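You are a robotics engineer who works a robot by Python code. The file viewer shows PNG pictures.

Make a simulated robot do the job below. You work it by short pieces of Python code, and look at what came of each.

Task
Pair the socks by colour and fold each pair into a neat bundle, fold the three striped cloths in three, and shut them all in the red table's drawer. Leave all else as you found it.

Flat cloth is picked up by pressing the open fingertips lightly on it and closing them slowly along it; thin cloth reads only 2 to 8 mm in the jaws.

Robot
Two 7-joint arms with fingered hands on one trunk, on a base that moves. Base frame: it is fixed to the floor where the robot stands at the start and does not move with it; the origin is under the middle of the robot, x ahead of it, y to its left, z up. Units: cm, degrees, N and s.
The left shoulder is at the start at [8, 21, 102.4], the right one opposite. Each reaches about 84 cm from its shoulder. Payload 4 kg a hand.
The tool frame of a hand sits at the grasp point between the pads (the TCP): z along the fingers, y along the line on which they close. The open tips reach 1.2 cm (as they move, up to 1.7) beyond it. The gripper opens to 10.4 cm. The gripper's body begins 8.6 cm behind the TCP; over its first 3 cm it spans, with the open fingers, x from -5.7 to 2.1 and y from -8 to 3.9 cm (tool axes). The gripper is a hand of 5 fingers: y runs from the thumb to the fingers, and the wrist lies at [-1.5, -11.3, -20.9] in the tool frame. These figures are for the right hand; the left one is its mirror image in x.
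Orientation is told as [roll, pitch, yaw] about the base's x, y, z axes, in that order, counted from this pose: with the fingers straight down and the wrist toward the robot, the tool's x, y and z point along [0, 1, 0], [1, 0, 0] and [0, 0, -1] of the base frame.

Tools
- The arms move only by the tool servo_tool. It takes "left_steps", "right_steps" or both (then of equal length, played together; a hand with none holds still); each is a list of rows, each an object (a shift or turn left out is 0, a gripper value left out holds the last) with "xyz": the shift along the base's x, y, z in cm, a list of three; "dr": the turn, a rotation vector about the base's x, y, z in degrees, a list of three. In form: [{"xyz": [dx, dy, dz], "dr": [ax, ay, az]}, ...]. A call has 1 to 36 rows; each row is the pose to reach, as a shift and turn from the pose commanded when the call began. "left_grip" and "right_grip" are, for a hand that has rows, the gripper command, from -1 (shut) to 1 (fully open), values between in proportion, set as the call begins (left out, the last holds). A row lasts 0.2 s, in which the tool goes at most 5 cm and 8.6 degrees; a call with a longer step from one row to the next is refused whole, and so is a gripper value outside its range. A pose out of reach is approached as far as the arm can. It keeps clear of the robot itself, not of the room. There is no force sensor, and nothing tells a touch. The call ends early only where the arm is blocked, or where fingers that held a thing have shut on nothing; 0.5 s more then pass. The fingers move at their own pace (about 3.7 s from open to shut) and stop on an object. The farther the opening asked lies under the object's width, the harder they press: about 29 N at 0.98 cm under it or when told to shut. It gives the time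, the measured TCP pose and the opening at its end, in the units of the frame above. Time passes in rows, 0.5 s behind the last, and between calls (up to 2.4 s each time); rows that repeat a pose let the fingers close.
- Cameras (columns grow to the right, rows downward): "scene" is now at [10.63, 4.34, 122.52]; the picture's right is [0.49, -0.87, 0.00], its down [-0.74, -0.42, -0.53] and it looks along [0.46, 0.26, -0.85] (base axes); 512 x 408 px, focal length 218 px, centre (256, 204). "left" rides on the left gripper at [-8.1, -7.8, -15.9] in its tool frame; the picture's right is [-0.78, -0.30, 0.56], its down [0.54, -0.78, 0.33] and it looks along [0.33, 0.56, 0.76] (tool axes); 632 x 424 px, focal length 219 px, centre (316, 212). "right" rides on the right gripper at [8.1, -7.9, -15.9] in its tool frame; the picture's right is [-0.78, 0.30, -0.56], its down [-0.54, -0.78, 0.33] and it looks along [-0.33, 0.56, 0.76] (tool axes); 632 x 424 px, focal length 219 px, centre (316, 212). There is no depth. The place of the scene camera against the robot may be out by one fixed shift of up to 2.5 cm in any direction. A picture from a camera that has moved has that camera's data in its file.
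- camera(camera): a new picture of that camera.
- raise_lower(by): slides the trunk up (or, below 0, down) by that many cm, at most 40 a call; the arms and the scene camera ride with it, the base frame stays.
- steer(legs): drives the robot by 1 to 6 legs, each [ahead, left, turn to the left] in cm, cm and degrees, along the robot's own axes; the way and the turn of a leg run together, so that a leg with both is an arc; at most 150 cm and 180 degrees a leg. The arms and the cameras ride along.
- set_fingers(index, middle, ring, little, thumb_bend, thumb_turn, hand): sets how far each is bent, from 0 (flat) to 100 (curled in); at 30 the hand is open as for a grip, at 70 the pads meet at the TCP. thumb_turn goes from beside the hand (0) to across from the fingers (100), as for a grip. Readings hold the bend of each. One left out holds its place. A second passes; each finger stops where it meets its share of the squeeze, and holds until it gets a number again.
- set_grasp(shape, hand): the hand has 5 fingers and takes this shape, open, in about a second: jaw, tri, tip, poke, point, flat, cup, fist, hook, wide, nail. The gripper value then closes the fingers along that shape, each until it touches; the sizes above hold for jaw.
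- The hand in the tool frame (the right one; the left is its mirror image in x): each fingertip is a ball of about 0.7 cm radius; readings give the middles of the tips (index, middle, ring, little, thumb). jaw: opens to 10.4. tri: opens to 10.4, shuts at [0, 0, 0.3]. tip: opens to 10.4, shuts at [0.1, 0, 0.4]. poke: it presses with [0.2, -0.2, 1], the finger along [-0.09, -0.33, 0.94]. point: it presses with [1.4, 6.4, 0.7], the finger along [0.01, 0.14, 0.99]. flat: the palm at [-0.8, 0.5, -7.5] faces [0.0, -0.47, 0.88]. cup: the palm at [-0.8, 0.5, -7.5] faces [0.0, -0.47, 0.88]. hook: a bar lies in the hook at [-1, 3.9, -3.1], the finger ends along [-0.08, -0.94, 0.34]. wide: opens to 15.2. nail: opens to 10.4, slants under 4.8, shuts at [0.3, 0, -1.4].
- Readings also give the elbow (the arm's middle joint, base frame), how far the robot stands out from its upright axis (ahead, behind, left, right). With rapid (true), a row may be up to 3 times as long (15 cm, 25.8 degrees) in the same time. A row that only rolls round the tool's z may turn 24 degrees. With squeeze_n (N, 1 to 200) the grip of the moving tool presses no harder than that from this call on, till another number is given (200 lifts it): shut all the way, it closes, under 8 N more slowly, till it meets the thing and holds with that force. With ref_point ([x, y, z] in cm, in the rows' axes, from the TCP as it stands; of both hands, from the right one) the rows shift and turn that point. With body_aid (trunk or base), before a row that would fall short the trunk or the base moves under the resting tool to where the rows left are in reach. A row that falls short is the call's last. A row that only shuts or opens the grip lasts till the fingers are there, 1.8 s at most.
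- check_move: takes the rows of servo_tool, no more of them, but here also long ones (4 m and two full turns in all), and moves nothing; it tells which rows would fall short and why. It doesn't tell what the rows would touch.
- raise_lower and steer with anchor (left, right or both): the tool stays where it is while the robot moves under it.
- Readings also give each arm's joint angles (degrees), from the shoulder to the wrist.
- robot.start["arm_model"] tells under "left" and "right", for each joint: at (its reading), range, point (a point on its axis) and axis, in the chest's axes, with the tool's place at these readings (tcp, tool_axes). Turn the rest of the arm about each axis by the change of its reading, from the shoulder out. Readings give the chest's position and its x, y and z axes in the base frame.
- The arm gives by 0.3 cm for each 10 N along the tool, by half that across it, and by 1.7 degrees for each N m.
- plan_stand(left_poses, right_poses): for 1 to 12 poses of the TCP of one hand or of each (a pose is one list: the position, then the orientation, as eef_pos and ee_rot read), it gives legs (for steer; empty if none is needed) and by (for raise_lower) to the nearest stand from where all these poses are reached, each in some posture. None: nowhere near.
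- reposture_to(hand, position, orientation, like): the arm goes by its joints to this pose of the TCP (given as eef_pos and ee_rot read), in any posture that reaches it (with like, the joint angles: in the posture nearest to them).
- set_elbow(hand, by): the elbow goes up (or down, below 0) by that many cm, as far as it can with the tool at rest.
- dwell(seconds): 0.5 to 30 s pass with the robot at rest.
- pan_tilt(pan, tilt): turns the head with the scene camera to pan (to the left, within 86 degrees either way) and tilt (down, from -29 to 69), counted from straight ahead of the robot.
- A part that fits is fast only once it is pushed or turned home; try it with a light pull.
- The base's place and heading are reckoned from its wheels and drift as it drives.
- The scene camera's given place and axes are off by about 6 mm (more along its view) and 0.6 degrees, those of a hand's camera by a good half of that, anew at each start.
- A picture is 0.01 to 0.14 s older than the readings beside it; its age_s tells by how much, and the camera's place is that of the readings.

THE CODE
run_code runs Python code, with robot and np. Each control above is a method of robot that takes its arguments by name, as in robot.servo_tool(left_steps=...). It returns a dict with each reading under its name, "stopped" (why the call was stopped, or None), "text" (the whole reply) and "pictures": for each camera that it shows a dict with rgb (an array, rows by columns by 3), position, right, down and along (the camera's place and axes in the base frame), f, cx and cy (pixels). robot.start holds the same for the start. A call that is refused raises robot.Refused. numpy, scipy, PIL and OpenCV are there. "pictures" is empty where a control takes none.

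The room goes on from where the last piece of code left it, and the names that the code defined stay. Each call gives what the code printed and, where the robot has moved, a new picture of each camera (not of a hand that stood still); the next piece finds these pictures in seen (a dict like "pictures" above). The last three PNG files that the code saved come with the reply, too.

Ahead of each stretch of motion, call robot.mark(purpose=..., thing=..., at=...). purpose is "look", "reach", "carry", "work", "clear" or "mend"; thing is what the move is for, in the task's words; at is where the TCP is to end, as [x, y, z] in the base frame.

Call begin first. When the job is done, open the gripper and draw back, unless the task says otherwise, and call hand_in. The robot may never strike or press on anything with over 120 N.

Request:
begin()

```text
The code runs in /workdir/runs/start0.
t: 0.0
left_eef_pos: [31.84, 28.69, 77.8]
left_ee_rot: [0.1, 0.0, 0.1]
left_grip_width: 10.36
left_shape: jaw
left_bend: [30.0, 30.0, 30.0, 30.0, 30.0, 97.0]
left_fingertips: [[-0.63, 5.84, 0.29], [1.06, 5.9, 0.39], [2.84, 5.99, -0.07], [4.31, 5.72, -1.95], [0.0, -5.86, 0.23]]
left_joint angles: [97.1, 12.1, -63.9, 142.0, 30.4, -109.7, -10.3]
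left_elbow: [5.6, 26.1, 72.9]
right_eef_pos: [42.68, -3.12, 80.43]
right_ee_rot: [0.0, 0.1, -0.1]
right_grip_width: 10.36
right_shape: jaw
right_bend: [30.0, 30.0, 30.0, 30.0, 30.0, 97.0]
right_fingertips: [[0.57, 5.77, 0.41], [-1.05, 5.97, 0.42], [-2.86, 5.95, 0.0], [-4.27, 5.64, -1.85], [-0.04, -5.94, 0.23]]
right_joint angles: [-75.9, 41.6, 50.3, 116.0, -44.8, -98.2, -2.0]
right_elbow: [11.1, -2.2, 79.2]
trunk travel left (down, up): [-39.9, 44.1]
robot x, y, heading: [0.24, 0.03, -0.1]
stands out: [50.0, 27.0, 35.0, 30.0]
chest position: [0.14, 0.1, 102.43]
chest axes: [[1.0, 0.0, -0.0014], [0.0, 1.0, -0.001], [0.0014, 0.001, 1.0]]
head pan, tilt: [29.5, 57.8]
at 0 s; pictures: scene, right, left
```

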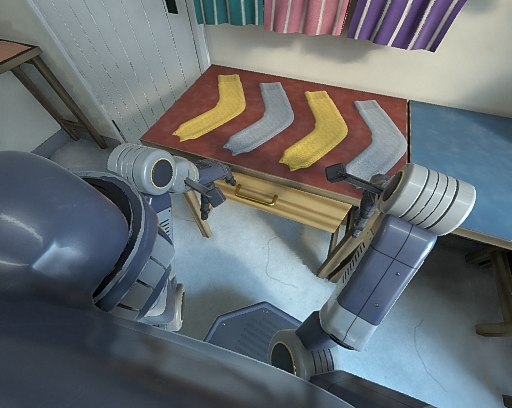

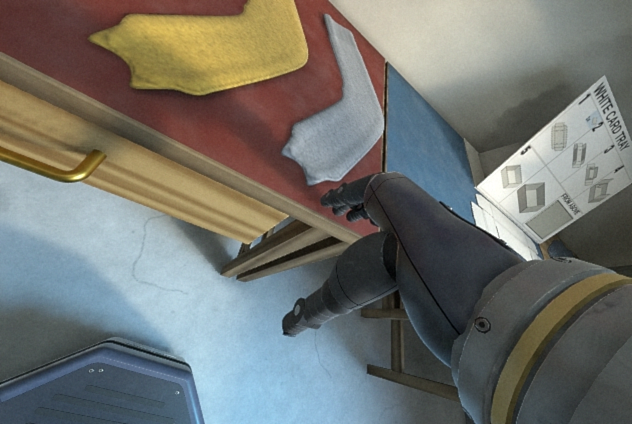

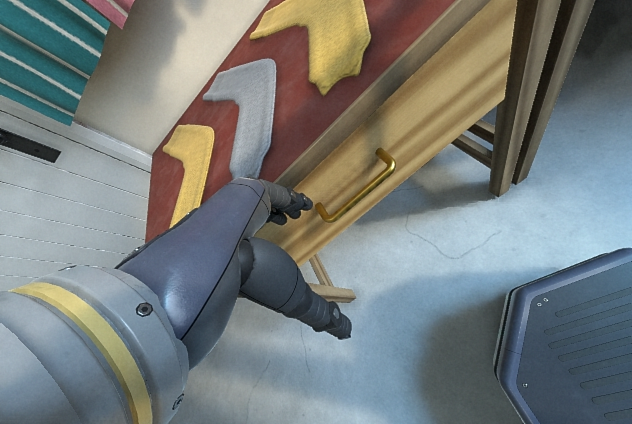

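```python
import numpy as np, cv2, json
from PIL import Image
from scipy.spatial.transform import Rotation as Rot
print(robot.start.keys())
for k,v in robot.start['pictures'].items():
    print(k,{kk:vv for kk,vv in v.items() if kk!='rgb'})
print(json.dumps(robot.start['arm_model'],default=lambda o:np.array(o).tolist()))
def save(p,name,s=2,crop=None):
    a=p['rgb'] if isinstance(p,dict) else p
    a=np.asarray(a).astype(np.uint8)
    if crop is not None: a=a[crop[1]:crop[3],crop[0]:crop[2]]
    a=cv2.resize(a,None,fx=s,fy=s,interpolation=cv2.INTER_CUBIC)
    Image.fromarray(a).save(name)
P0=robot.start['pictures']
save(P0['scene'],'a.png',3)
```

```text
dict_keys(['stopped', 'text', 't', 'left_eef_pos', 'left_ee_rot', 'left_grip_width', 'left_shape', 'left_bend', 'left_fingertips', 'left_joint angles', 'left_elbow', 'right_eef_pos', 'right_ee_rot', 'right_grip_width', 'right_shape', 'right_bend', 'right_fingertips', 'right_joint angles', 'right_elbow', 'trunk travel left (down, up)', 'robot x, y, heading', 'stands out', 'chest position', 'chest axes', 'head pan, tilt', 'pictures', 'arm_model'])
scene {'position': array([ 10.63,   4.34, 122.52]), 'right': array([ 4.925e-01, -8.703e-01,  2.000e-04]), 'down': array([-0.7369, -0.4171, -0.532 ]), 'along': array([ 0.4631,  0.2619, -0.8467]), 'f': 218.4, 'cx': 256.0, 'cy': 204.0, 'age_s': 0.03}
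right {'position': array([34.78,  4.95, 96.34]), 'right': array([ 0.2949, -0.7762,  0.5571]), 'down': array([-0.7785, -0.5333, -0.331 ]), 'along': array([ 0.554 , -0.3362, -0.7616]), 'f': 218.8, 'cx': 316.0, 'cy': 212.0, 'age_s': 0.048}
left {'position': array([24.08, 20.52, 93.8 ]), 'right': array([-0.2957, -0.7758, -0.5575]), 'down': array([-0.777 ,  0.5348, -0.332 ]), 'along': array([ 0.5556,  0.335 , -0.7609]), 'f': 218.8, 'cx': 316.0, 'cy': 212.0, 'age_s': 0.054}
{"left": {"at": [97.08, 12.06, -63.94, 142.01, 30.35, -109.65, -10.3], "range": [[-107.0, 107.0], [-66.0, 124.0], [-147.0, 147.0], [2.0, 147.0], [-164.0, 164.0], [-115.0, 115.0], [-172.0, 172.0]], "point": [[7.85, 20.89, 7.04], [7.86, 20.9, 0.04], [7.64, 22.77, -8.76], [5.45, 26.07, -29.48], [9.29, 26.56, -20.47], [20.21, 29.96, -3.58], [24.44, 29.98, -9.16]], "axis": [[-0.0014, -0.001, 1.0], [0.9924, 0.1233, 0.0015], [0.0244, -0.2082, 0.9778], [0.5446, -0.8174, -0.1877], [-0.5352, -0.1664, -0.8282], [0.1436, -0.9841, 0.1049], [-0.6039, -0.0031, 0.797]], "slides": [false, false, false, false, false, false, false], "tcp": [31.62, 28.54, -24.47], "tool_axes": [[-0.0011, 1.0, 0.0031], [1.0, 0.001, 0.0027], [0.0027, 0.0032, -1.0]]}, "right": {"at": [-75.87, 41.64, 50.33, 116.04, -44.76, -98.2, -1.99], "range": [[-107.0, 107.0], [-66.0, 124.0], [-147.0, 147.0], [2.0, 147.0], [-164.0, 164.0], [-115.0, 115.0], [-172.0, 172.0]], "point": [[7.85, -21.11, 7.0], [7.86, -21.1, 0.0], [9.32, -15.3, -6.72], [11.03, -2.3, -23.25], [16.73, -4.05, -15.46], [31.07, -4.8, -0.97], [35.29, -4.8, -6.56]], "axis": [[0.0014, 0.001, -1.0], [0.9698, -0.2441, 0.0011], [0.1632, 0.6451, -0.7464], [0.4794, -0.7131, -0.5115], [0.7031, -0.0367, 0.7101], [-0.0294, -0.9993, -0.0225], [0.6029, 0.0003, -0.7978]], "slides": [false, false, false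, false, false, false, false], "tcp": [42.45, -3.28, -21.88], "tool_axes": [[0.0016, 1.0, 0.0016], [1.0, -0.0016, 0.0013], [0.0013, 0.0016, -1.0]]}}
at 0 s; pictures: a.png
```

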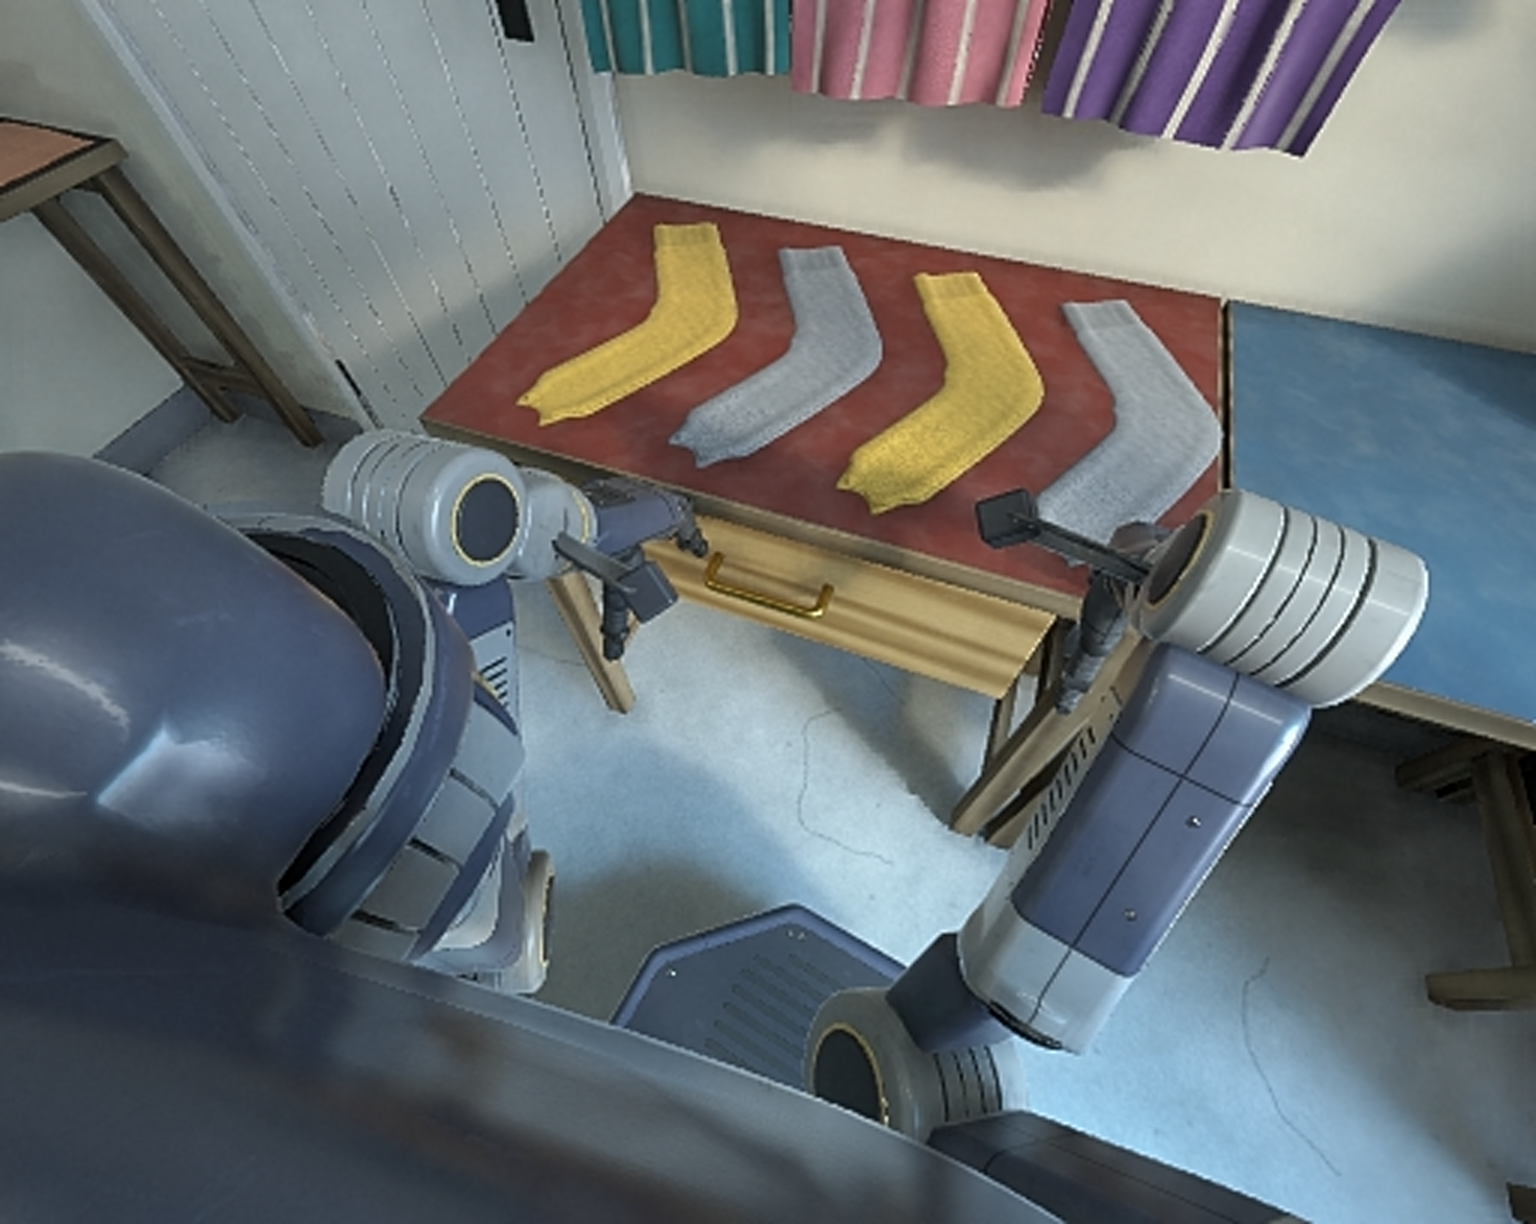

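```python
robot.mark(purpose="look",thing="striped cloths",at=[31.84,28.69,77.8])
r=robot.pan_tilt(pan=24,tilt=18)
print(r['text'])
P1=r['pictures'] or {'scene':robot.camera(camera='scene')['pictures']['scene']}
print({kk:vv for kk,vv in P1['scene'].items() if kk!='rgb'})
save(P1['scene'],'a.png',3)
```

```text
t: 1.5
left_eef_pos: [31.83, 28.72, 77.83]
left_ee_rot: [0.0, 0.1, 0.1]
left_grip_width: 10.36
left_shape: jaw
left_bend: [30.0, 30.0, 30.0, 30.0, 30.0, 97.0]
left_fingertips: [[-0.63, 5.84, 0.29], [1.06, 5.9, 0.39], [2.84, 5.99, -0.07], [4.31, 5.72, -1.95], [0.0, -5.86, 0.23]]
left_joint angles: [96.9, 12.4, -63.7, 142.0, 30.7, -109.7, -10.0]
left_elbow: [5.5, 26.3, 73.0]
right_eef_pos: [42.71, -3.15, 80.43]
right_ee_rot: [-0.1, 0.1, -0.1]
right_grip_width: 10.36
right_shape: jaw
right_bend: [30.0, 30.0, 30.0, 30.0, 30.0, 97.0]
right_fingertips: [[0.57, 5.77, 0.41], [-1.05, 5.97, 0.42], [-2.86, 5.95, 0.0], [-4.27, 5.64, -1.85], [-0.04, -5.94, 0.23]]
right_joint angles: [-75.8, 41.7, 50.3, 115.9, -44.8, -98.2, -2.1]
right_elbow: [11.2, -2.2, 79.2]
trunk travel left (down, up): [-39.9, 44.1]
robot x, y, heading: [0.24, 0.03, -0.1]
stands out: [50.0, 27.0, 35.0, 30.0]
chest position: [0.14, 0.1, 102.43]
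chest axes: [[1.0, 0.0, -0.0014], [0.0, 1.0, -0.001], [0.0014, 0.001, 1.0]]
head pan, tilt: [23.9, 18.0]
{'position': array([ 14.4 ,   5.11, 130.04]), 'right': array([ 4.054e-01, -9.141e-01,  4.000e-04]), 'down': array([-0.2841, -0.1264, -0.9504]), 'along': array([ 0.8689,  0.3852, -0.3109]), 'f': 218.4, 'cx': 256.0, 'cy': 204.0, 'age_s': 0.052}
at 1 s; pictures: scene, a.png
```

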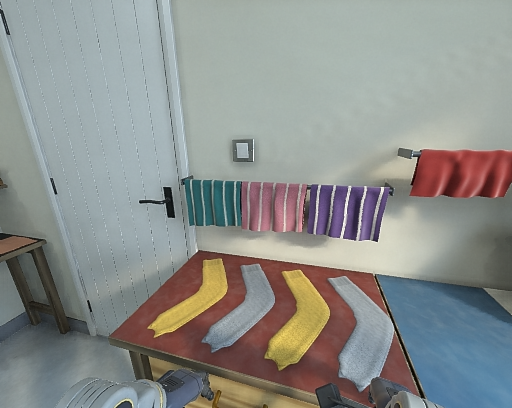

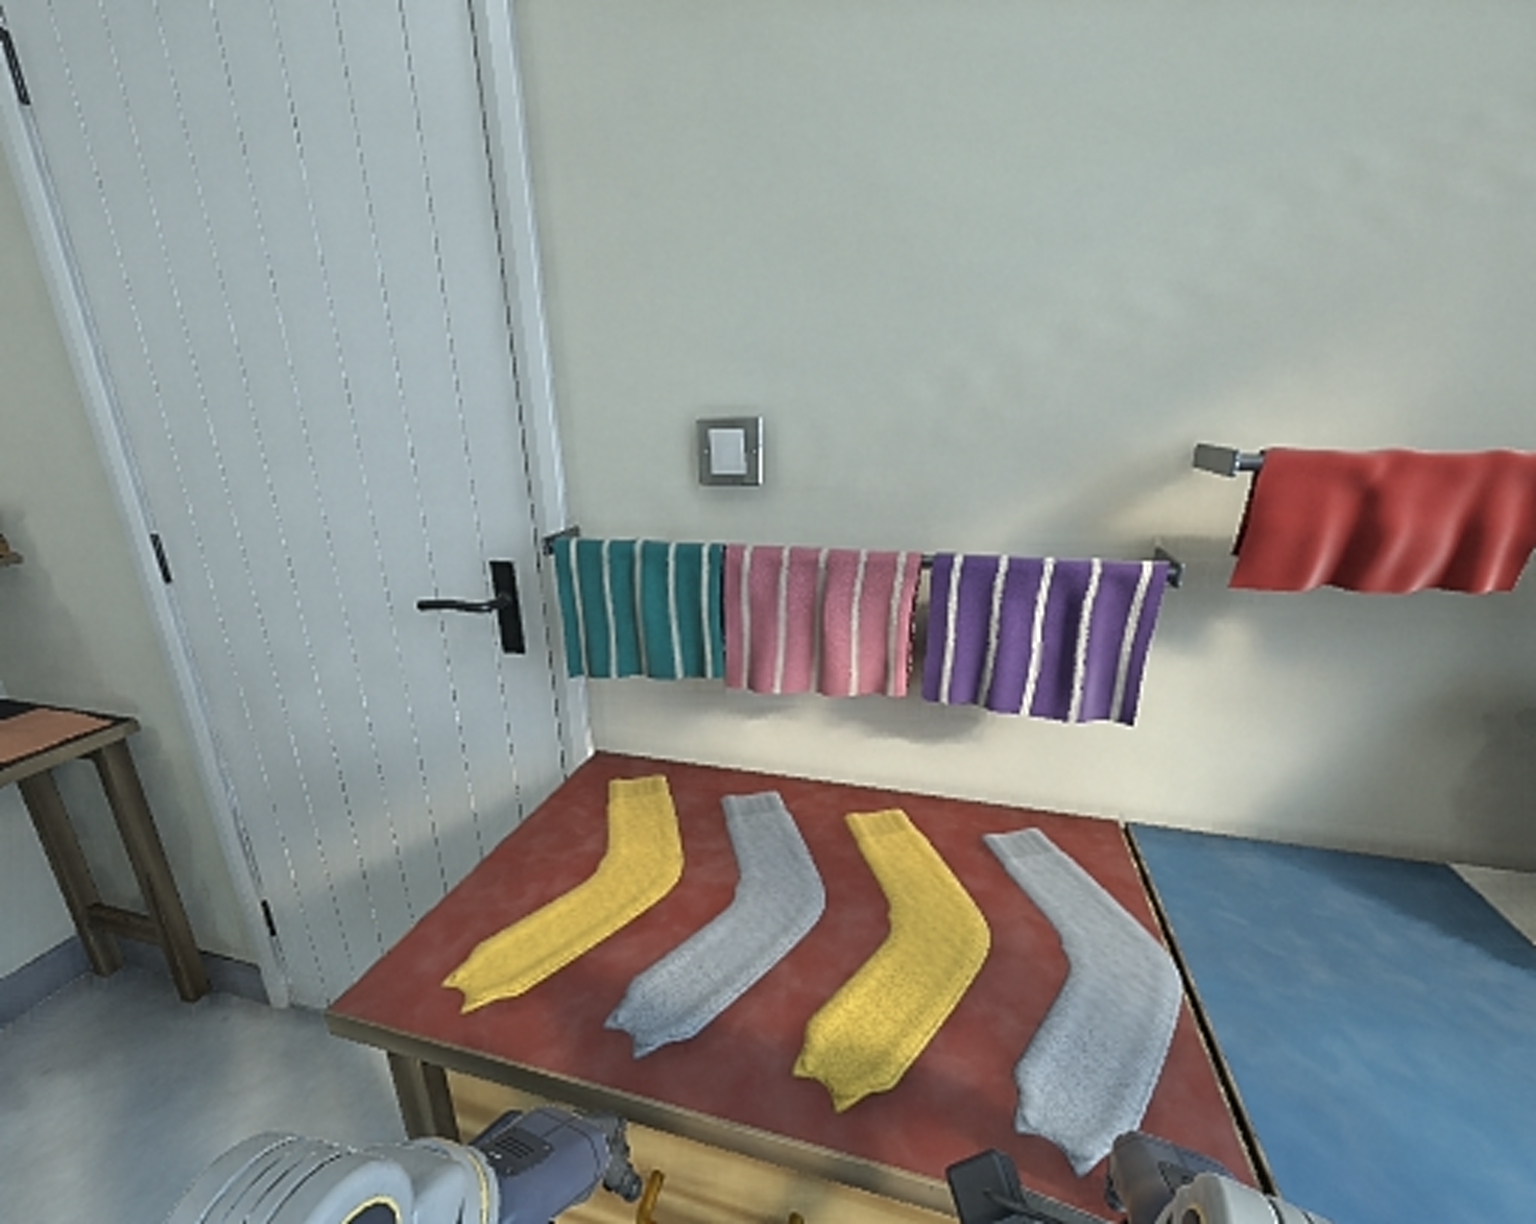

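```python
def ray(p,u,v):
    d=np.array(p['along'])+np.array(p['right'])*(u-p['cx'])/p['f']+np.array(p['down'])*(v-p['cy'])/p['f']
    return np.array(p['position'],float),d/np.linalg.norm(d)
def onz(p,u,v,z):
    o,d=ray(p,u,v); return o+d*(z-o[2])/d[2]
def onpl(p,u,v,pt,n):
    o,d=ray(p,u,v); n=np.array(n,float); return o+d*((np.array(pt)-o)@n)/(d@n)
def tri(*obs):
    A=np.zeros((3,3));b=np.zeros(3);rs=[]
    for p,u,v in obs:
        o,d=ray(p,u,v);M=np.eye(3)-np.outer(d,d);A+=M;b+=M@o;rs.append((o,M))
    x=np.linalg.solve(A,b)
    return np.round(x,2),[round(float(np.linalg.norm(M@(x-o))),2) for o,M in rs]
def proj(p,X):
    X=np.array(X,float)-np.array(p['position']);z=X@np.array(p['along'])
    return np.stack([p['cx']+p['f']*(X@np.array(p['right']))/z,p['cy']+p['f']*(X@np.array(p['down']))/z],-1)
def grid(p,name,crop,s=4,step=10):
    a=np.asarray(p['rgb']).astype(np.uint8)[crop[1]:crop[3],crop[0]:crop[2]]
    a=cv2.resize(a,None,fx=s,fy=s,interpolation=cv2.INTER_CUBIC).copy()
    for u in range((crop[0]//step+1)*step,crop[2],step):
        x=int((u-crop[0]+.5)*s);cv2.line(a,(x,0),(x,8),(255,255,0),1)
        if u%(2*step)==0: cv2.putText(a,str(u),(x-12,20),0,.4,(255,255,0),1)
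    for v in range((crop[1]//step+1)*step,crop[3],step):
        y=int((v-crop[1]+.5)*s);cv2.line(a,(0,y),(8,y),(255,255,0),1)
        if v%(2*step)==0: cv2.putText(a,str(v),(10,y+4),0,.4,(255,255,0),1)
    Image.fromarray(a).save(name)
save(P0['left'],'a.png',2.5);save(P0['right'],'b.png',2.5)
np.set_printoptions(precision=2,suppress=True)
```

```text
at 1 s; pictures: a.png, b.png
```

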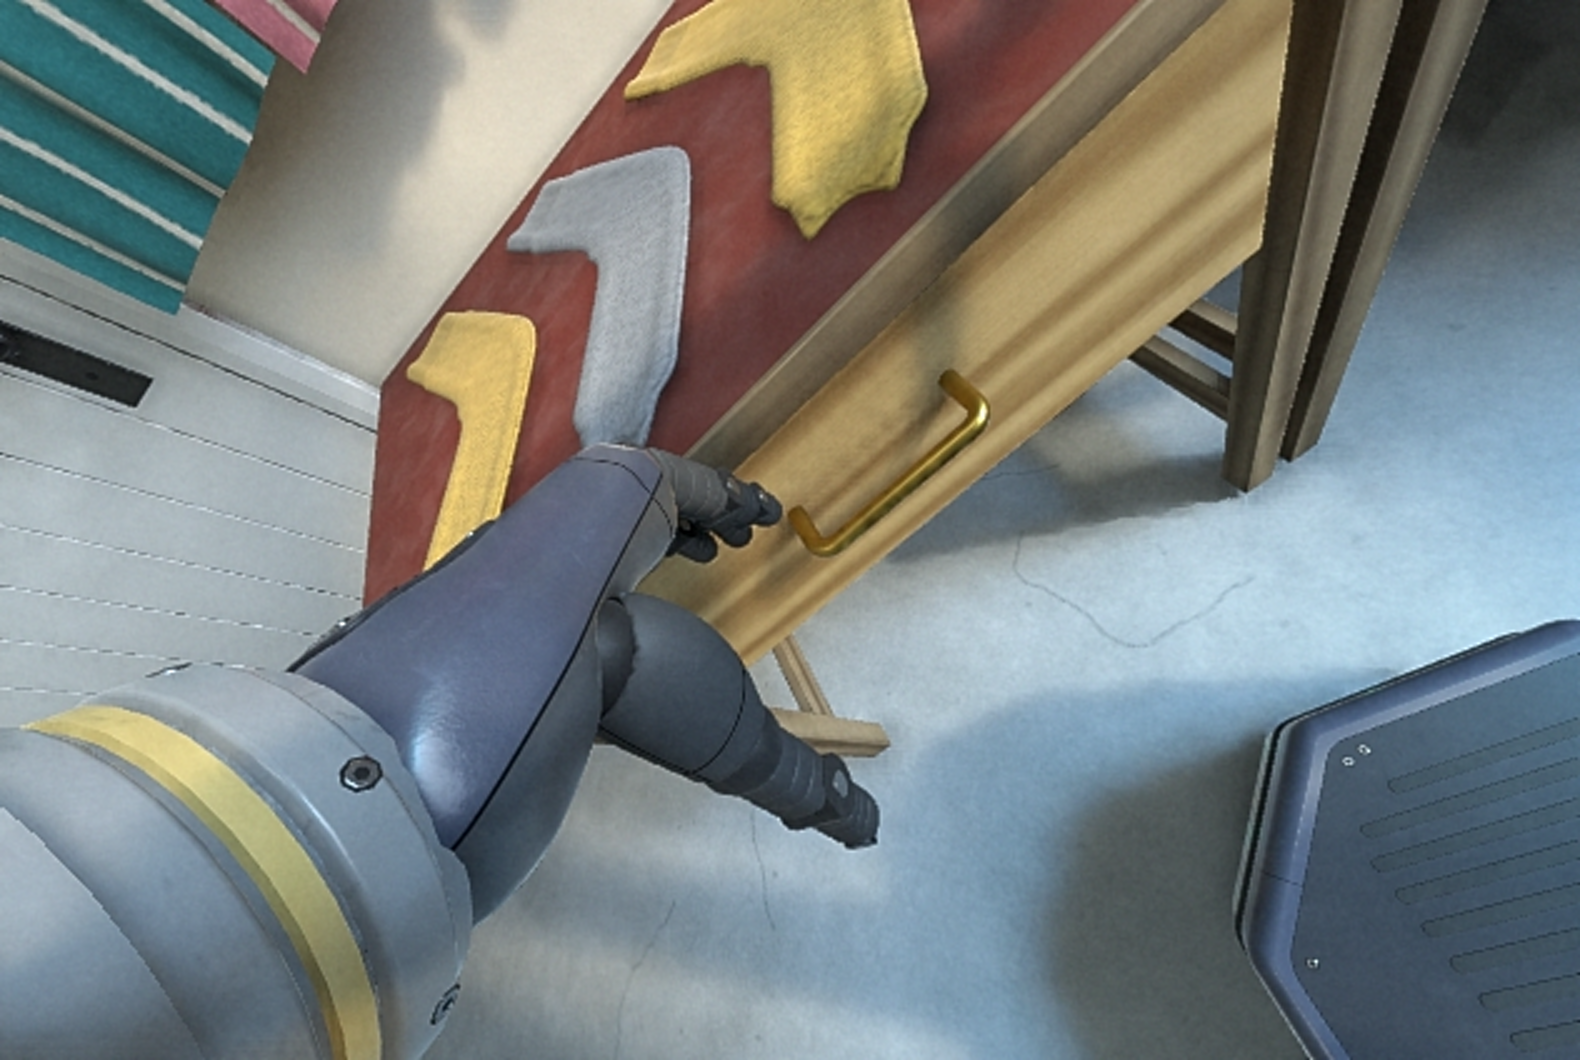

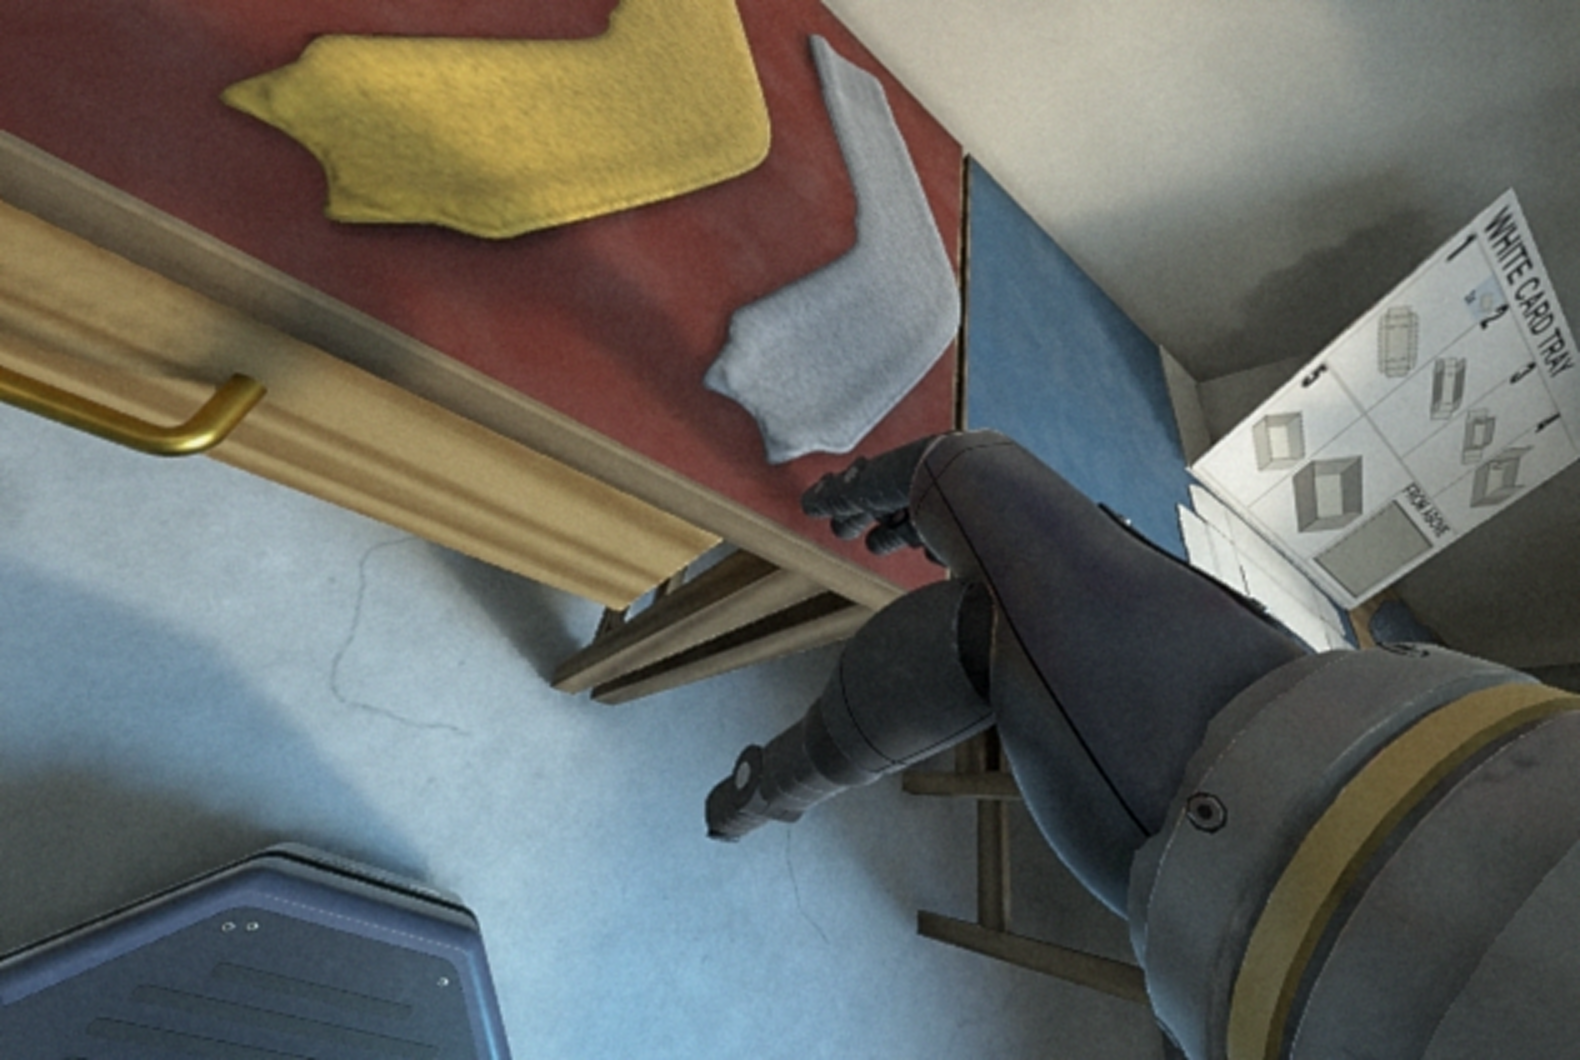

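```python
S0,L0,R0,S1=P0['scene'],P0['left'],P0['right'],P1['scene']
def s3(p,x,y): return (p,x/3-.33,y/3-.33)
def s25(p,x,y): return (p,x/2.5-.3,y/2.5-.3)
F={
'y2 spikeL':[s3(S0,836,486),s3(S1,792,1072),s25(L0,810,238),s25(R0,221,96)],
'y2 spikeR':[s3(S0,874,514),s3(S1,838,1111),s25(L0,897,187),s25(R0,326,218)],
'handle R root':[s3(S0,828,587),s25(L0,948,378),s25(R0,250,386)],
'handle R bend':[s3(S0,818,613),s25(L0,982,412),s25(R0,180,443)],
'handle L root':[s3(S0,718,556),s25(L0,797,514)],
'handle L bend':[s3(S0,711,584),s25(L0,822,549)],
'drawer RB':[s3(S0,1001,698),s25(L0,1258,249),s25(R0,624,611)],
'drawer RT':[s3(S0,1057,616),s25(R0,722,541)],
'table back L':[s3(S0,637,193),s3(S1,596,752),s25(L0,381,386)],
'table back R':[s3(S0,1221,297),s3(S1,1120,821),s25(R0,962,148)],
'table front L':[s3(S0,420,418),s3(S1,326,1010)],
'teal BL':[s3(S0,594,72),s3(S1,569,676),s25(L0,177,314)],
'pink BL':[s3(S0,793,91),s3(S1,725,687),s25(L0,306,72)],
'purple BR':[s3(S0,1304,156),s3(S1,1134,726)],
'g1 cuffL':[s3(S0,778,250),s3(S1,721,797),s25(L0,507,246)],
'y2 cuffL':[s3(S0,913,275),s3(S1,845,815),s25(L0,624,95)],
'g2 cuffL':[s3(S0,1060,305),s3(S1,982,836),s25(R0,812,35)],
'leg foot':[s3(S0,950,826),s25(L0,1226,482),s25(R0,553,685)],
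}
for k,v in F.items():
    print(k,*tri(*v), '| hands only', tri(*v[-2:]) if v[-2][0] is L0 else '')
```

```text
y2 spikeL [50.74 20.31 77.16] [0.47, 1.1, 0.81, 0.81] | hands only (array([50.32, 21.04, 77.18]), [0.15, 0.15])
y2 spikeR [49.44 15.91 76.91] [0.54, 1.11, 0.71, 1.03] | hands only (array([48.69, 16.64, 77.14]), [0.17, 0.17])
handle R root [46.63 18.7  66.54] [0.88, 0.6, 0.48] | hands only (array([46.44, 19.13, 66.48]), [0.29, 0.29])
handle R bend [42.91 18.22 67.06] [1.09, 0.72, 0.52] | hands only (array([42.72, 18.78, 66.9 ]), [0.26, 0.26])
handle L root [48.79 33.34 60.71] [0.7, 0.7] | hands only 
handle L bend [49.38 35.32 53.09] [0.87, 0.87] | hands only 
drawer RB [50.92 -2.91 53.14] [0.74, 0.38, 0.67] | hands only (array([50.51, -2.65, 53.21]), [0.39, 0.39])
drawer RT [48.7  -2.2  73.99] [0.62, 0.62] | hands only 
table back L [84.73 66.79 78.02] [0.28, 1.19, 1.22] | hands only 
table back R [101.56  -6.87  76.35] [0.45, 0.69, 0.26] | hands only 
table front L [41.37 65.41 72.7 ] [0.51, 0.51] | hands only 
teal BL [78.63 64.79 93.46] [0.39, 1.01, 0.84] | hands only 
pink BL [83.7  42.93 93.98] [0.39, 0.72, 0.88] | hands only 
purple BR [93.7  -5.56 93.97] [0.4, 0.4] | hands only 
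g1 cuffL [82.47 43.59 77.86] [0.42, 1.0, 0.99] | hands only 
y2 cuffL [86.57 26.96 77.31] [0.41, 0.89, 0.83] | hands only 
g2 cuffL [88.36  9.47 77.78] [0.4, 0.73, 0.41] | hands only 
leg foot [55.59 -8.77 -5.61] [1.24, 2.0, 1.62] | hands only (array([54.15, -7.07, -0.43]), [1.63, 1.63])
at 1 s; pictures: none, as the robot has not moved
```

```python
from scipy.optimize import least_squares
def adj(p,sh,rv):
    q=dict(p);B=np.array([p['right'],p['down'],p['along']]).T
    B2=B@Rot.from_rotvec(np.radians(rv)).as_matrix()
    q['right'],q['down'],q['along']=B2.T;q['position']=np.array(p['position'])+sh
    return q
names=[k for k in F if k not in('leg foot',)]
X0=np.array([tri(*F[k])[0] for k in names])
def res(x):
    cams={id(S0):adj(S0,x[:3],x[3:6]),id(S1):adj(S1,x[:3],x[3:6]),id(L0):adj(L0,x[6:9],x[9:12]),id(R0):adj(R0,x[12:15],x[15:18])}
    X=x[18:].reshape(-1,3);r=[]
    for k,Xi in zip(names,X):
        for p,u,v in F[k]: r+=list((proj(cams[id(p)],Xi)-[u,v])/.7)
    r+=list(x[:3]/1.5)+list(x[3:6]/.4)+list(x[6:9]/.2)+list(x[9:12]/.25)+list(x[12:15]/.2)+list(x[15:18]/.25)
    return np.array(r)
o=least_squares(res,np.r_[np.zeros(18),X0.ravel()])
print(o.x[:18].reshape(6,3),o.cost)
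for k,Xi in zip(names,o.x[18:].reshape(-1,3)):print(k,Xi)
SH,SR=o.x[:3].copy(),o.x[3:6].copy()
def sc(p): return adj(p,SH,SR)
def ortho(p,name,z,xr,yr,s=12,ret=False):
    xs=np.arange(xr[1],xr[0],-1/s);ys=np.arange(yr[1],yr[0],-1/s)
    X,Y=np.meshgrid(xs,ys,indexing='ij');W=np.stack([X,Y,np.full_like(X,z)],-1)
    uv=proj(p,W).astype(np.float32)
    a=cv2.remap(np.asarray(p['rgb']).astype(np.uint8),uv[...,0],uv[...,1],cv2.INTER_CUBIC)
    a[((W-p['position'])@p['along'])<0]=0
    if ret: return a
    b=a.copy()
    for x in range(int(np.ceil(xr[0]/5)*5),int(xr[1])+1,5):
        r_=int((xr[1]-x)*s);cv2.line(b,(0,r_),(a.shape[1],r_),(255,255,255),1)
    for y in range(int(np.ceil(yr[0]/5)*5),int(yr[1])+1,5):
        c=int((yr[1]-y)*s);cv2.line(b,(c,0),(c,a.shape[0]),(255,255,255),1)
    a=cv2.addWeighted(a,.75,b,.25,0)
    for x in range(int(np.ceil(xr[0]/5)*5),int(xr[1])+1,5):
        cv2.putText(a,str(x),(2,int((xr[1]-x)*s)+4),0,.45,(0,255,0),1)
    for y in range(int(np.ceil(yr[0]/5)*5),int(yr[1])+1,5):
        cv2.putText(a,str(y),(int((yr[1]-y)*s)-8,12),0,.45,(0,255,0),1)
    Image.fromarray(a).save(name)
ortho(sc(S0),'a.png',76.8,(25,110),(-35,75));ortho(sc(S1),'b.png',76.8,(25,110),(-35,75))
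```

```text
[[-2.02  0.83  1.57]
 [ 0.22  0.06  0.76]
 [-0.24  0.04 -0.  ]
 [-0.15  0.29 -0.19]
 [ 0.27 -0.06 -0.02]
 [ 0.17  0.04  0.06]] 17.167019877445433
y2 spikeL [50.81 21.19 76.79]
y2 spikeR [49.11 16.66 76.81]
handle R root [46.83 19.21 65.85]
handle R bend [43.02 18.83 66.31]
handle L root [43.69 31.2  67.42]
handle L bend [42.25 31.58 64.44]
drawer RB [50.82 -2.84 52.72]
drawer RT [49.73 -2.32 72.08]
table back L [89.25 72.07 76.27]
table back R [100.98  -6.54  76.85]
table front L [40.75 68.39 73.26]
teal BL [82.19 69.32 93.14]
pink BL [86.1  45.07 93.94]
purple BR [91.19 -5.04 95.53]
g1 cuffL [84.42 45.71 77.16]
y2 cuffL [87.23 27.97 77.17]
g2 cuffL [88.59  9.94 77.92]
at 1 s; pictures: a.png, b.png
```

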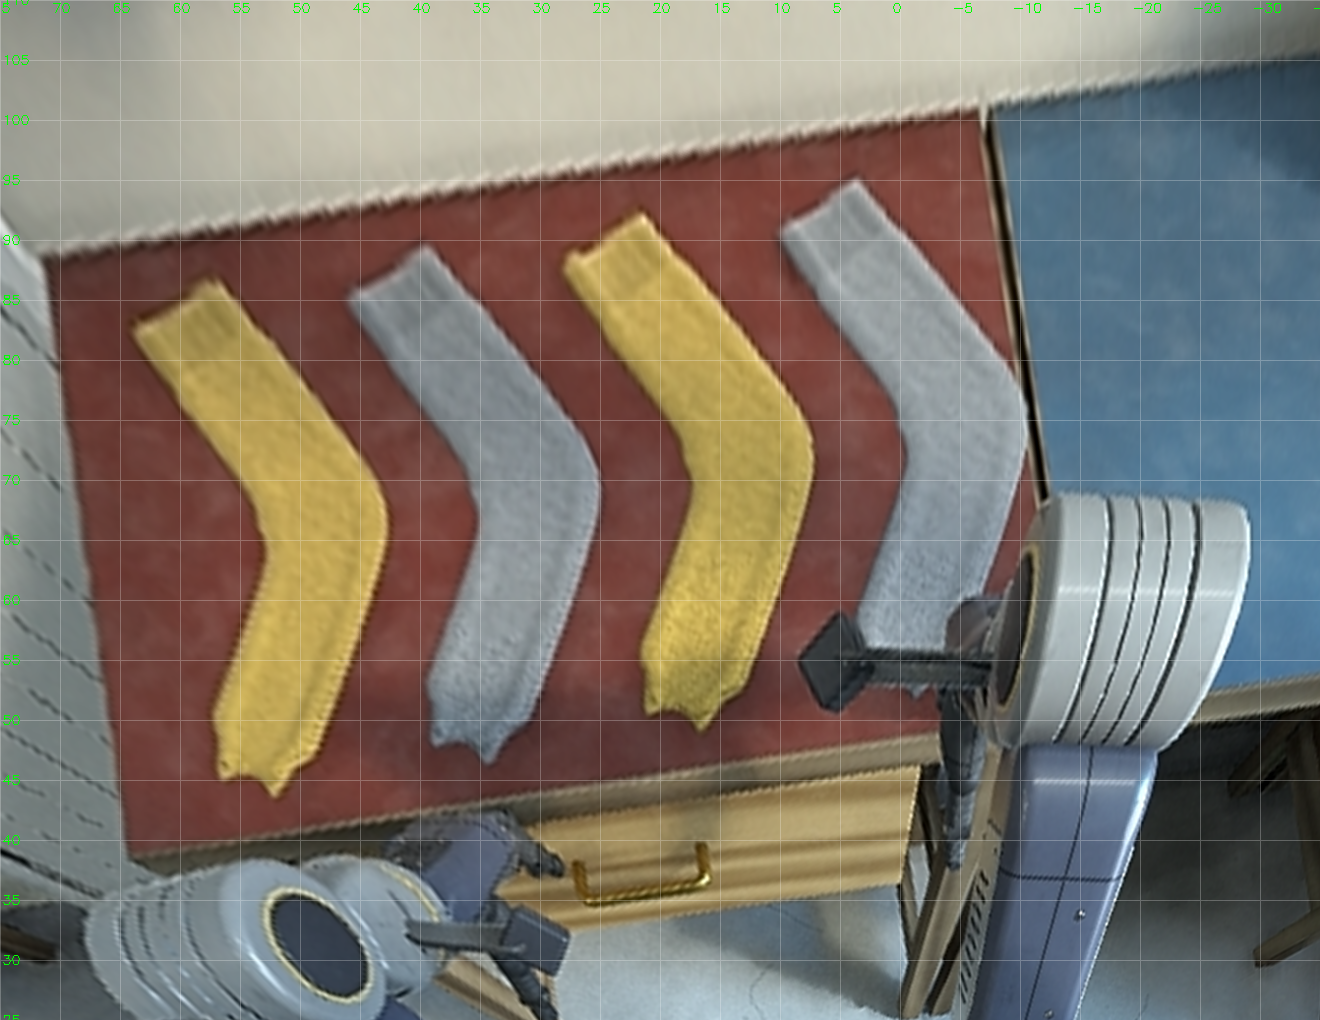

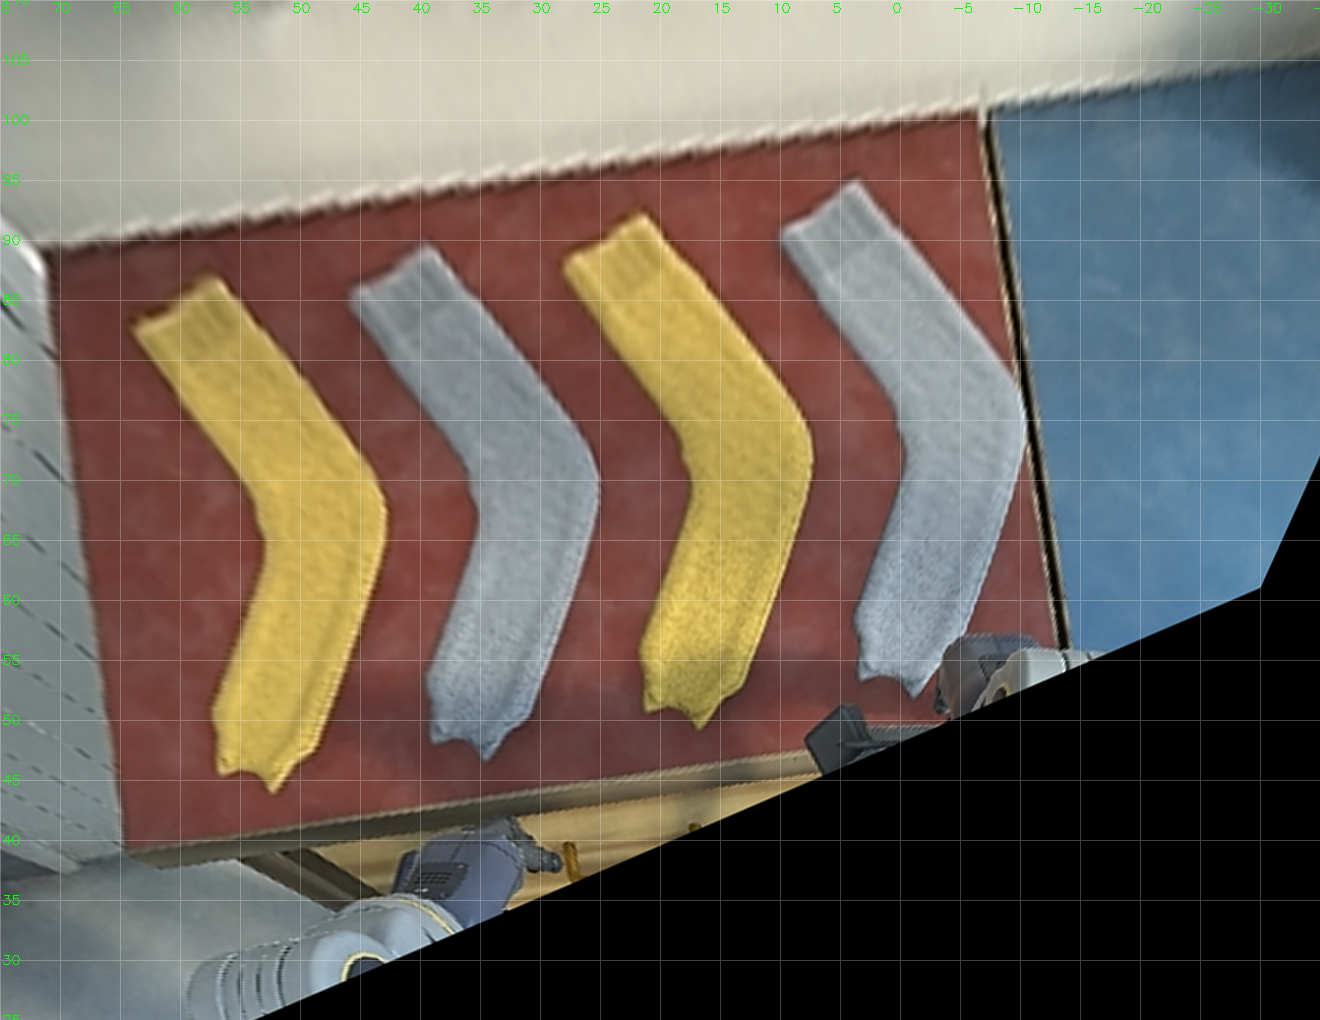

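```python
AM=robot.start['arm_model']
R0m=np.array([[0,1,0],[1,0,0],[0,0,-1.]]).T
def rpy2R(r): return Rot.from_euler('xyz',r,degrees=True).as_matrix()@R0m
def R2rpy(R): return Rot.from_matrix(R@R0m.T).as_euler('xyz',degrees=True)
def fk(h,q):
    m=AM[h];R=np.eye(3);t=np.zeros(3);pts=[];axs=[]
    for i in range(7):
        p=np.array(m['point'][i]);a=np.array(m['axis'][i]);a=a/np.linalg.norm(a)
        pts.append(R@p+t);axs.append(R@a)
        Ri=Rot.from_rotvec(a*np.radians(q[i]-m['at'][i])).as_matrix()
        t=R@(p-Ri@p)+t;R=R@Ri
    return R@np.array(m['tcp'])+t,R@np.array(m['tool_axes']).T,np.array(pts),np.array(axs)
for h in('left','right'):
    p,R,pts,ax=fk(h,AM[h]['at']);print(h,p,np.linalg.norm(pts[3]-pts[1]),np.linalg.norm(pts[5]-pts[3]),R.T@(pts[5]-p))
# table frame
zt=76.5
c=[onz(sc(S0),*s3(S0,*xy)[1:],zt) for xy in [(420,418),(637,193),(1221,297),(1080,600)]]
print(c)
TH=np.radians(8.7);U=np.array([np.cos(TH),np.sin(TH),0]);V=np.array([-np.sin(TH),np.cos(TH),0]);O=np.array([45.2,25.2,0])
def W(u,v,z): return O+U*u+V*v+np.array([0,0,z])
def T(p): p=np.array(p)-O; return np.array([p@U,p@V,p[2]])
print([T(x) for x in c])
for uu in (41,43,45):
  print(uu)
  for n,xy in dict(tealTL=(553,540),tealTR=(724,544),tealBL=(569,676),pinkTL=(727,545),pinkTR=(921,553),pinkBL=(725,687),pinkBR=(906,696),purTL=(934,554),purTR=(1168,562),purBL=(923,697),purBR=(1134,726)).items():
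    print('  ',n,T(onpl(sc(S1),*s3(S1,*xy)[1:],W(uu,0,0),U)))
print('switch',T(onpl(sc(S1),*s3(S1,730,452)[1:],W(50,0,0),U)),'bracket',T(onpl(sc(S1),*s3(S1,1160,560)[1:],W(50,0,0),U)))
print('base front', onz(sc(S0),*s3(S0,797,905)[1:],20),onz(sc(S0),*s3(S0,797,905)[1:],30))
grid(S1,'a.png',(170,160,410,260),6)
```

```text
left [ 31.62  28.54 -24.47] 30.066050621922393 30.06326163276367 [  1.5  -11.35 -20.92]
right [ 42.45  -3.28 -21.88] 30.067447513881188 30.07074990750979 [ -1.5  -11.35 -20.93]
[array([38.63, 64.44, 76.5 ]), array([88.95, 71.59, 76.5 ]), array([101.8 ,  -6.65,  76.5 ]), array([48.98, -3.09, 76.5 ])]
[array([-0.56, 39.78, 76.5 ]), array([50.27, 39.23, 76.5 ]), array([ 51.13, -40.05,  76.5 ]), array([ -0.54, -28.54,  76.5 ])]
41
   tealTL [ 41.    36.53 114.24]
   tealTR [ 41.    12.3  114.72]
   tealBL [41.   36.47 94.42]
   pinkTL [ 41.    11.91 114.61]
   pinkTR [ 41.   -11.74 114.69]
   pinkBL [41.   12.84 95.17]
   pinkBR [ 41.   -10.97  96.45]
   purTL [ 41.   -13.21 114.64]
   purTR [ 41.   -37.32 114.9 ]
   purBL [ 41.   -13.04  96.54]
   purBR [ 41.   -36.85  95.48]
43
   tealTL [ 43.    37.86 113.78]
   tealTR [ 43.    12.99 114.28]
   tealBL [43.   37.79 93.44]
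   pinkTL [ 43.    12.59 114.17]
   pinkTR [ 43.   -11.68 114.24]
   pinkBL [43.   13.55 94.22]
   pinkBR [ 43.   -10.89  95.53]
   purTL [ 43.   -13.19 114.19]
   purTR [ 43.   -37.93 114.46]
   purBL [ 43.   -13.01  95.62]
   purBR [ 43.   -37.45  94.54]
45
   tealTL [ 45.    39.18 113.33]
   tealTR [ 45.    13.68 113.84]
   tealBL [45.   39.12 92.47]
   pinkTL [ 45.    13.27 113.72]
   pinkTR [ 45.   -11.62 113.8 ]
   pinkBL [45.   14.25 93.26]
   pinkBR [ 45.   -10.81  94.61]
   purTL [ 45.   -13.17 113.75]
   purTR [ 45.   -38.54 114.02]
   purBL [ 45.   -12.98  94.7 ]
   purBR [ 45.   -38.04  93.59]
switch [ 50.    14.13 125.25] bracket [ 50.   -39.18 113.13]
base front [23.65  9.48 20.  ] [22.21  9.07 30.  ]
at 1 s; pictures: a.png
```

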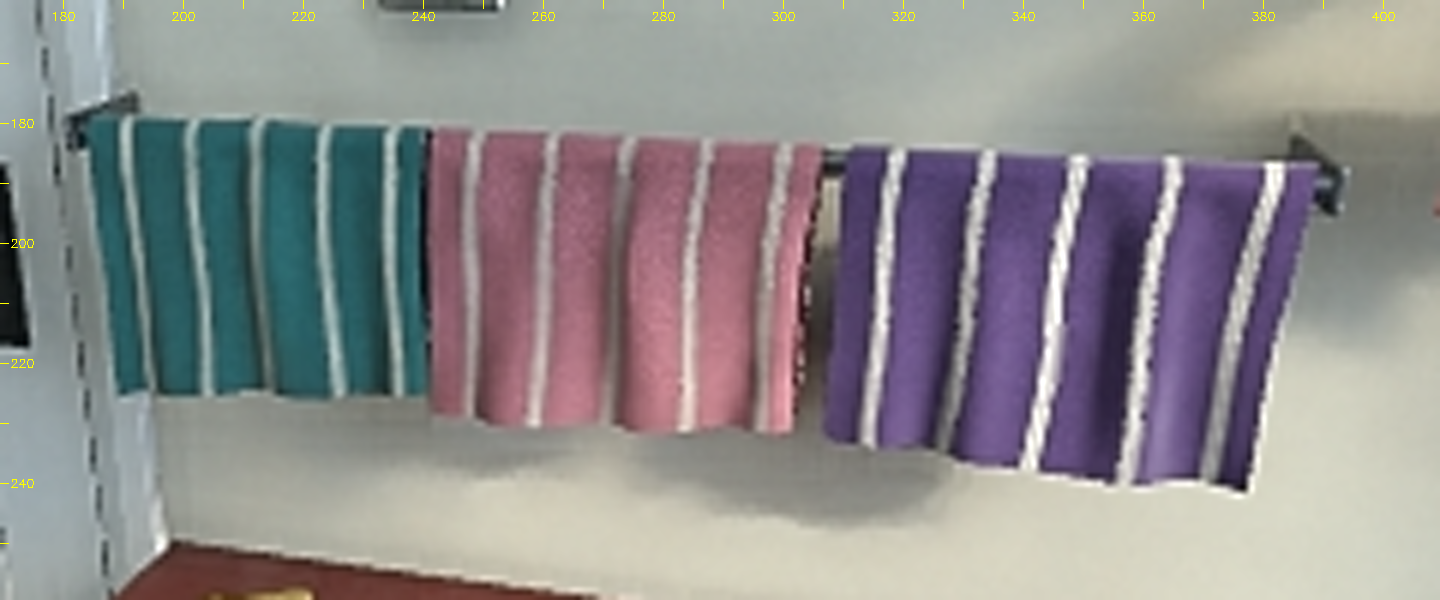

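```python
from scipy.spatial.transform import Slerp
ST={'r':robot.start}
CMD={}
def sync(r=None,hs=('left','right')):
    r=r or ST['r']
    for h in hs: CMD[h]=(np.array(r[h+'_eef_pos'],float),rpy2R(r[h+'_ee_rot']))
ST['r']=r; sync()
RT=np.array([U,V,[0,0,1]]).T
def Rz(a): return Rot.from_euler('z',a,degrees=True).as_matrix()
def Ry(a): return Rot.from_euler('y',a,degrees=True).as_matrix()
def Rx(a): return Rot.from_euler('x',a,degrees=True).as_matrix()
def ori(yaw=0,lean=0,az=0,roll=0):
    # table-frame: yaw of closing axis; lean: fingers point toward azimuth az by that angle
    return RT@Rx(roll)@Rz(az)@Ry(-lean)@Rz(-az)@Rz(yaw)@R0m
def ik(h,p,R,chest,head,q0=None):
    Rc=Rz(head);pl=Rc.T@(np.array(p)-chest);Rl=Rc.T@R
    lo,hi=np.array(AM[h]['range']).T
    q0=np.clip(np.array(q0 if q0 is not None else ST['r'][h+'_joint angles'],float),lo+1,hi-1)
    def f(q):
        a,b,_,_=fk(h,q);return np.r_[a-pl,np.degrees(Rot.from_matrix(b@Rl.T).as_rotvec())*.3,(q-q0)*.001]
    o=least_squares(f,q0,bounds=(lo,hi));a,b,pts,_=fk(h,o.x)
    return o.x,np.linalg.norm(o.fun[:6]),(Rc@pts.T).T+chest
for rv,ru,dz in((-15,-27,12),(-12,-27,12),(-15,-25,15)):
    ch=W(ru,rv,102.4+dz);print(rv,ru,dz)
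    for h,p,R in(('left',(38,-30,77.5),ori(-65,15,25)),('left',(38,6.5,77.5),ori(-65,15,25)),('right',(10,-29,77.5),ori(69)),('right',(10,7.5,77.5),ori(69))):
        q,e,pts=ik(h,W(*p),R,ch,8.7);print(' ',h,p,q.round(0),round(e,2),'elb',T(pts[3]).round(0),'wr',T(pts[5]).round(0))
```

```text
-15 -27 12
  left (38, -30, 77.5) [-21.  66. -49.  21.  53. -42. -37.] 0.0 elb [  7.  -2. 101.] wr [ 30. -21.  98.]
  left (38, 6.5, 77.5) [ 30.  52. -47.  52.  63. -64. -71.] 0.0 elb [-0. 19. 95.] wr [30. 15. 98.]
  right (10, -29, 77.5) [ -58.   13.   75.  110.   26. -108.  -76.] 0.0 elb [-18. -30.  85.] wr [  7. -40.  98.]
  right (10, 7.5, 77.5) [-80.  39.  48.  76.  -6. -73. -37.] 0.0 elb [-18. -18.  90.] wr [ 7. -4. 98.]
-12 -27 12
  left (38, -30, 77.5) [-30.  72. -43.   7.  54. -38. -43.] 0.01 elb [  6.  -4. 104.] wr [ 30. -21.  98.]
  left (38, 6.5, 77.5) [ 28.  52. -49.  53.  62. -62. -67.] 0.0 elb [ 0. 21. 95.] wr [30. 15. 98.]
  right (10, -29, 77.5) [ -50.   15.   75.  109.   24. -113.  -83.] 0.0 elb [-16. -26.  85.] wr [  7. -40.  98.]
  right (10, 7.5, 77.5) [-80.  35.  49.  82.  -3. -76. -39.] 0.0 elb [-18. -17.  89.] wr [ 7. -4. 98.]
-15 -25 15
  left (38, -30, 77.5) [-19.  62. -52.  27.  50. -40. -33.] 0.0 elb [  8.  -1. 102.] wr [ 30. -21.  98.]
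  left (38, 6.5, 77.5) [ 33.  48. -50.  55.  63. -61. -72.] 0.0 elb [-0. 19. 96.] wr [30. 15. 98.]
  right (10, -29, 77.5) [ -80.   19.  104.  110.   19. -106.  -88.] 0.0 elb [-17. -26.  89.] wr [  7. -40.  98.]
  right (10, 7.5, 77.5) [-83.  34.  48.  76.  -4. -68. -35.] 0.0 elb [-17. -20.  92.] wr [ 7. -4. 98.]
at 1 s; pictures: none, as the robot has not moved
```

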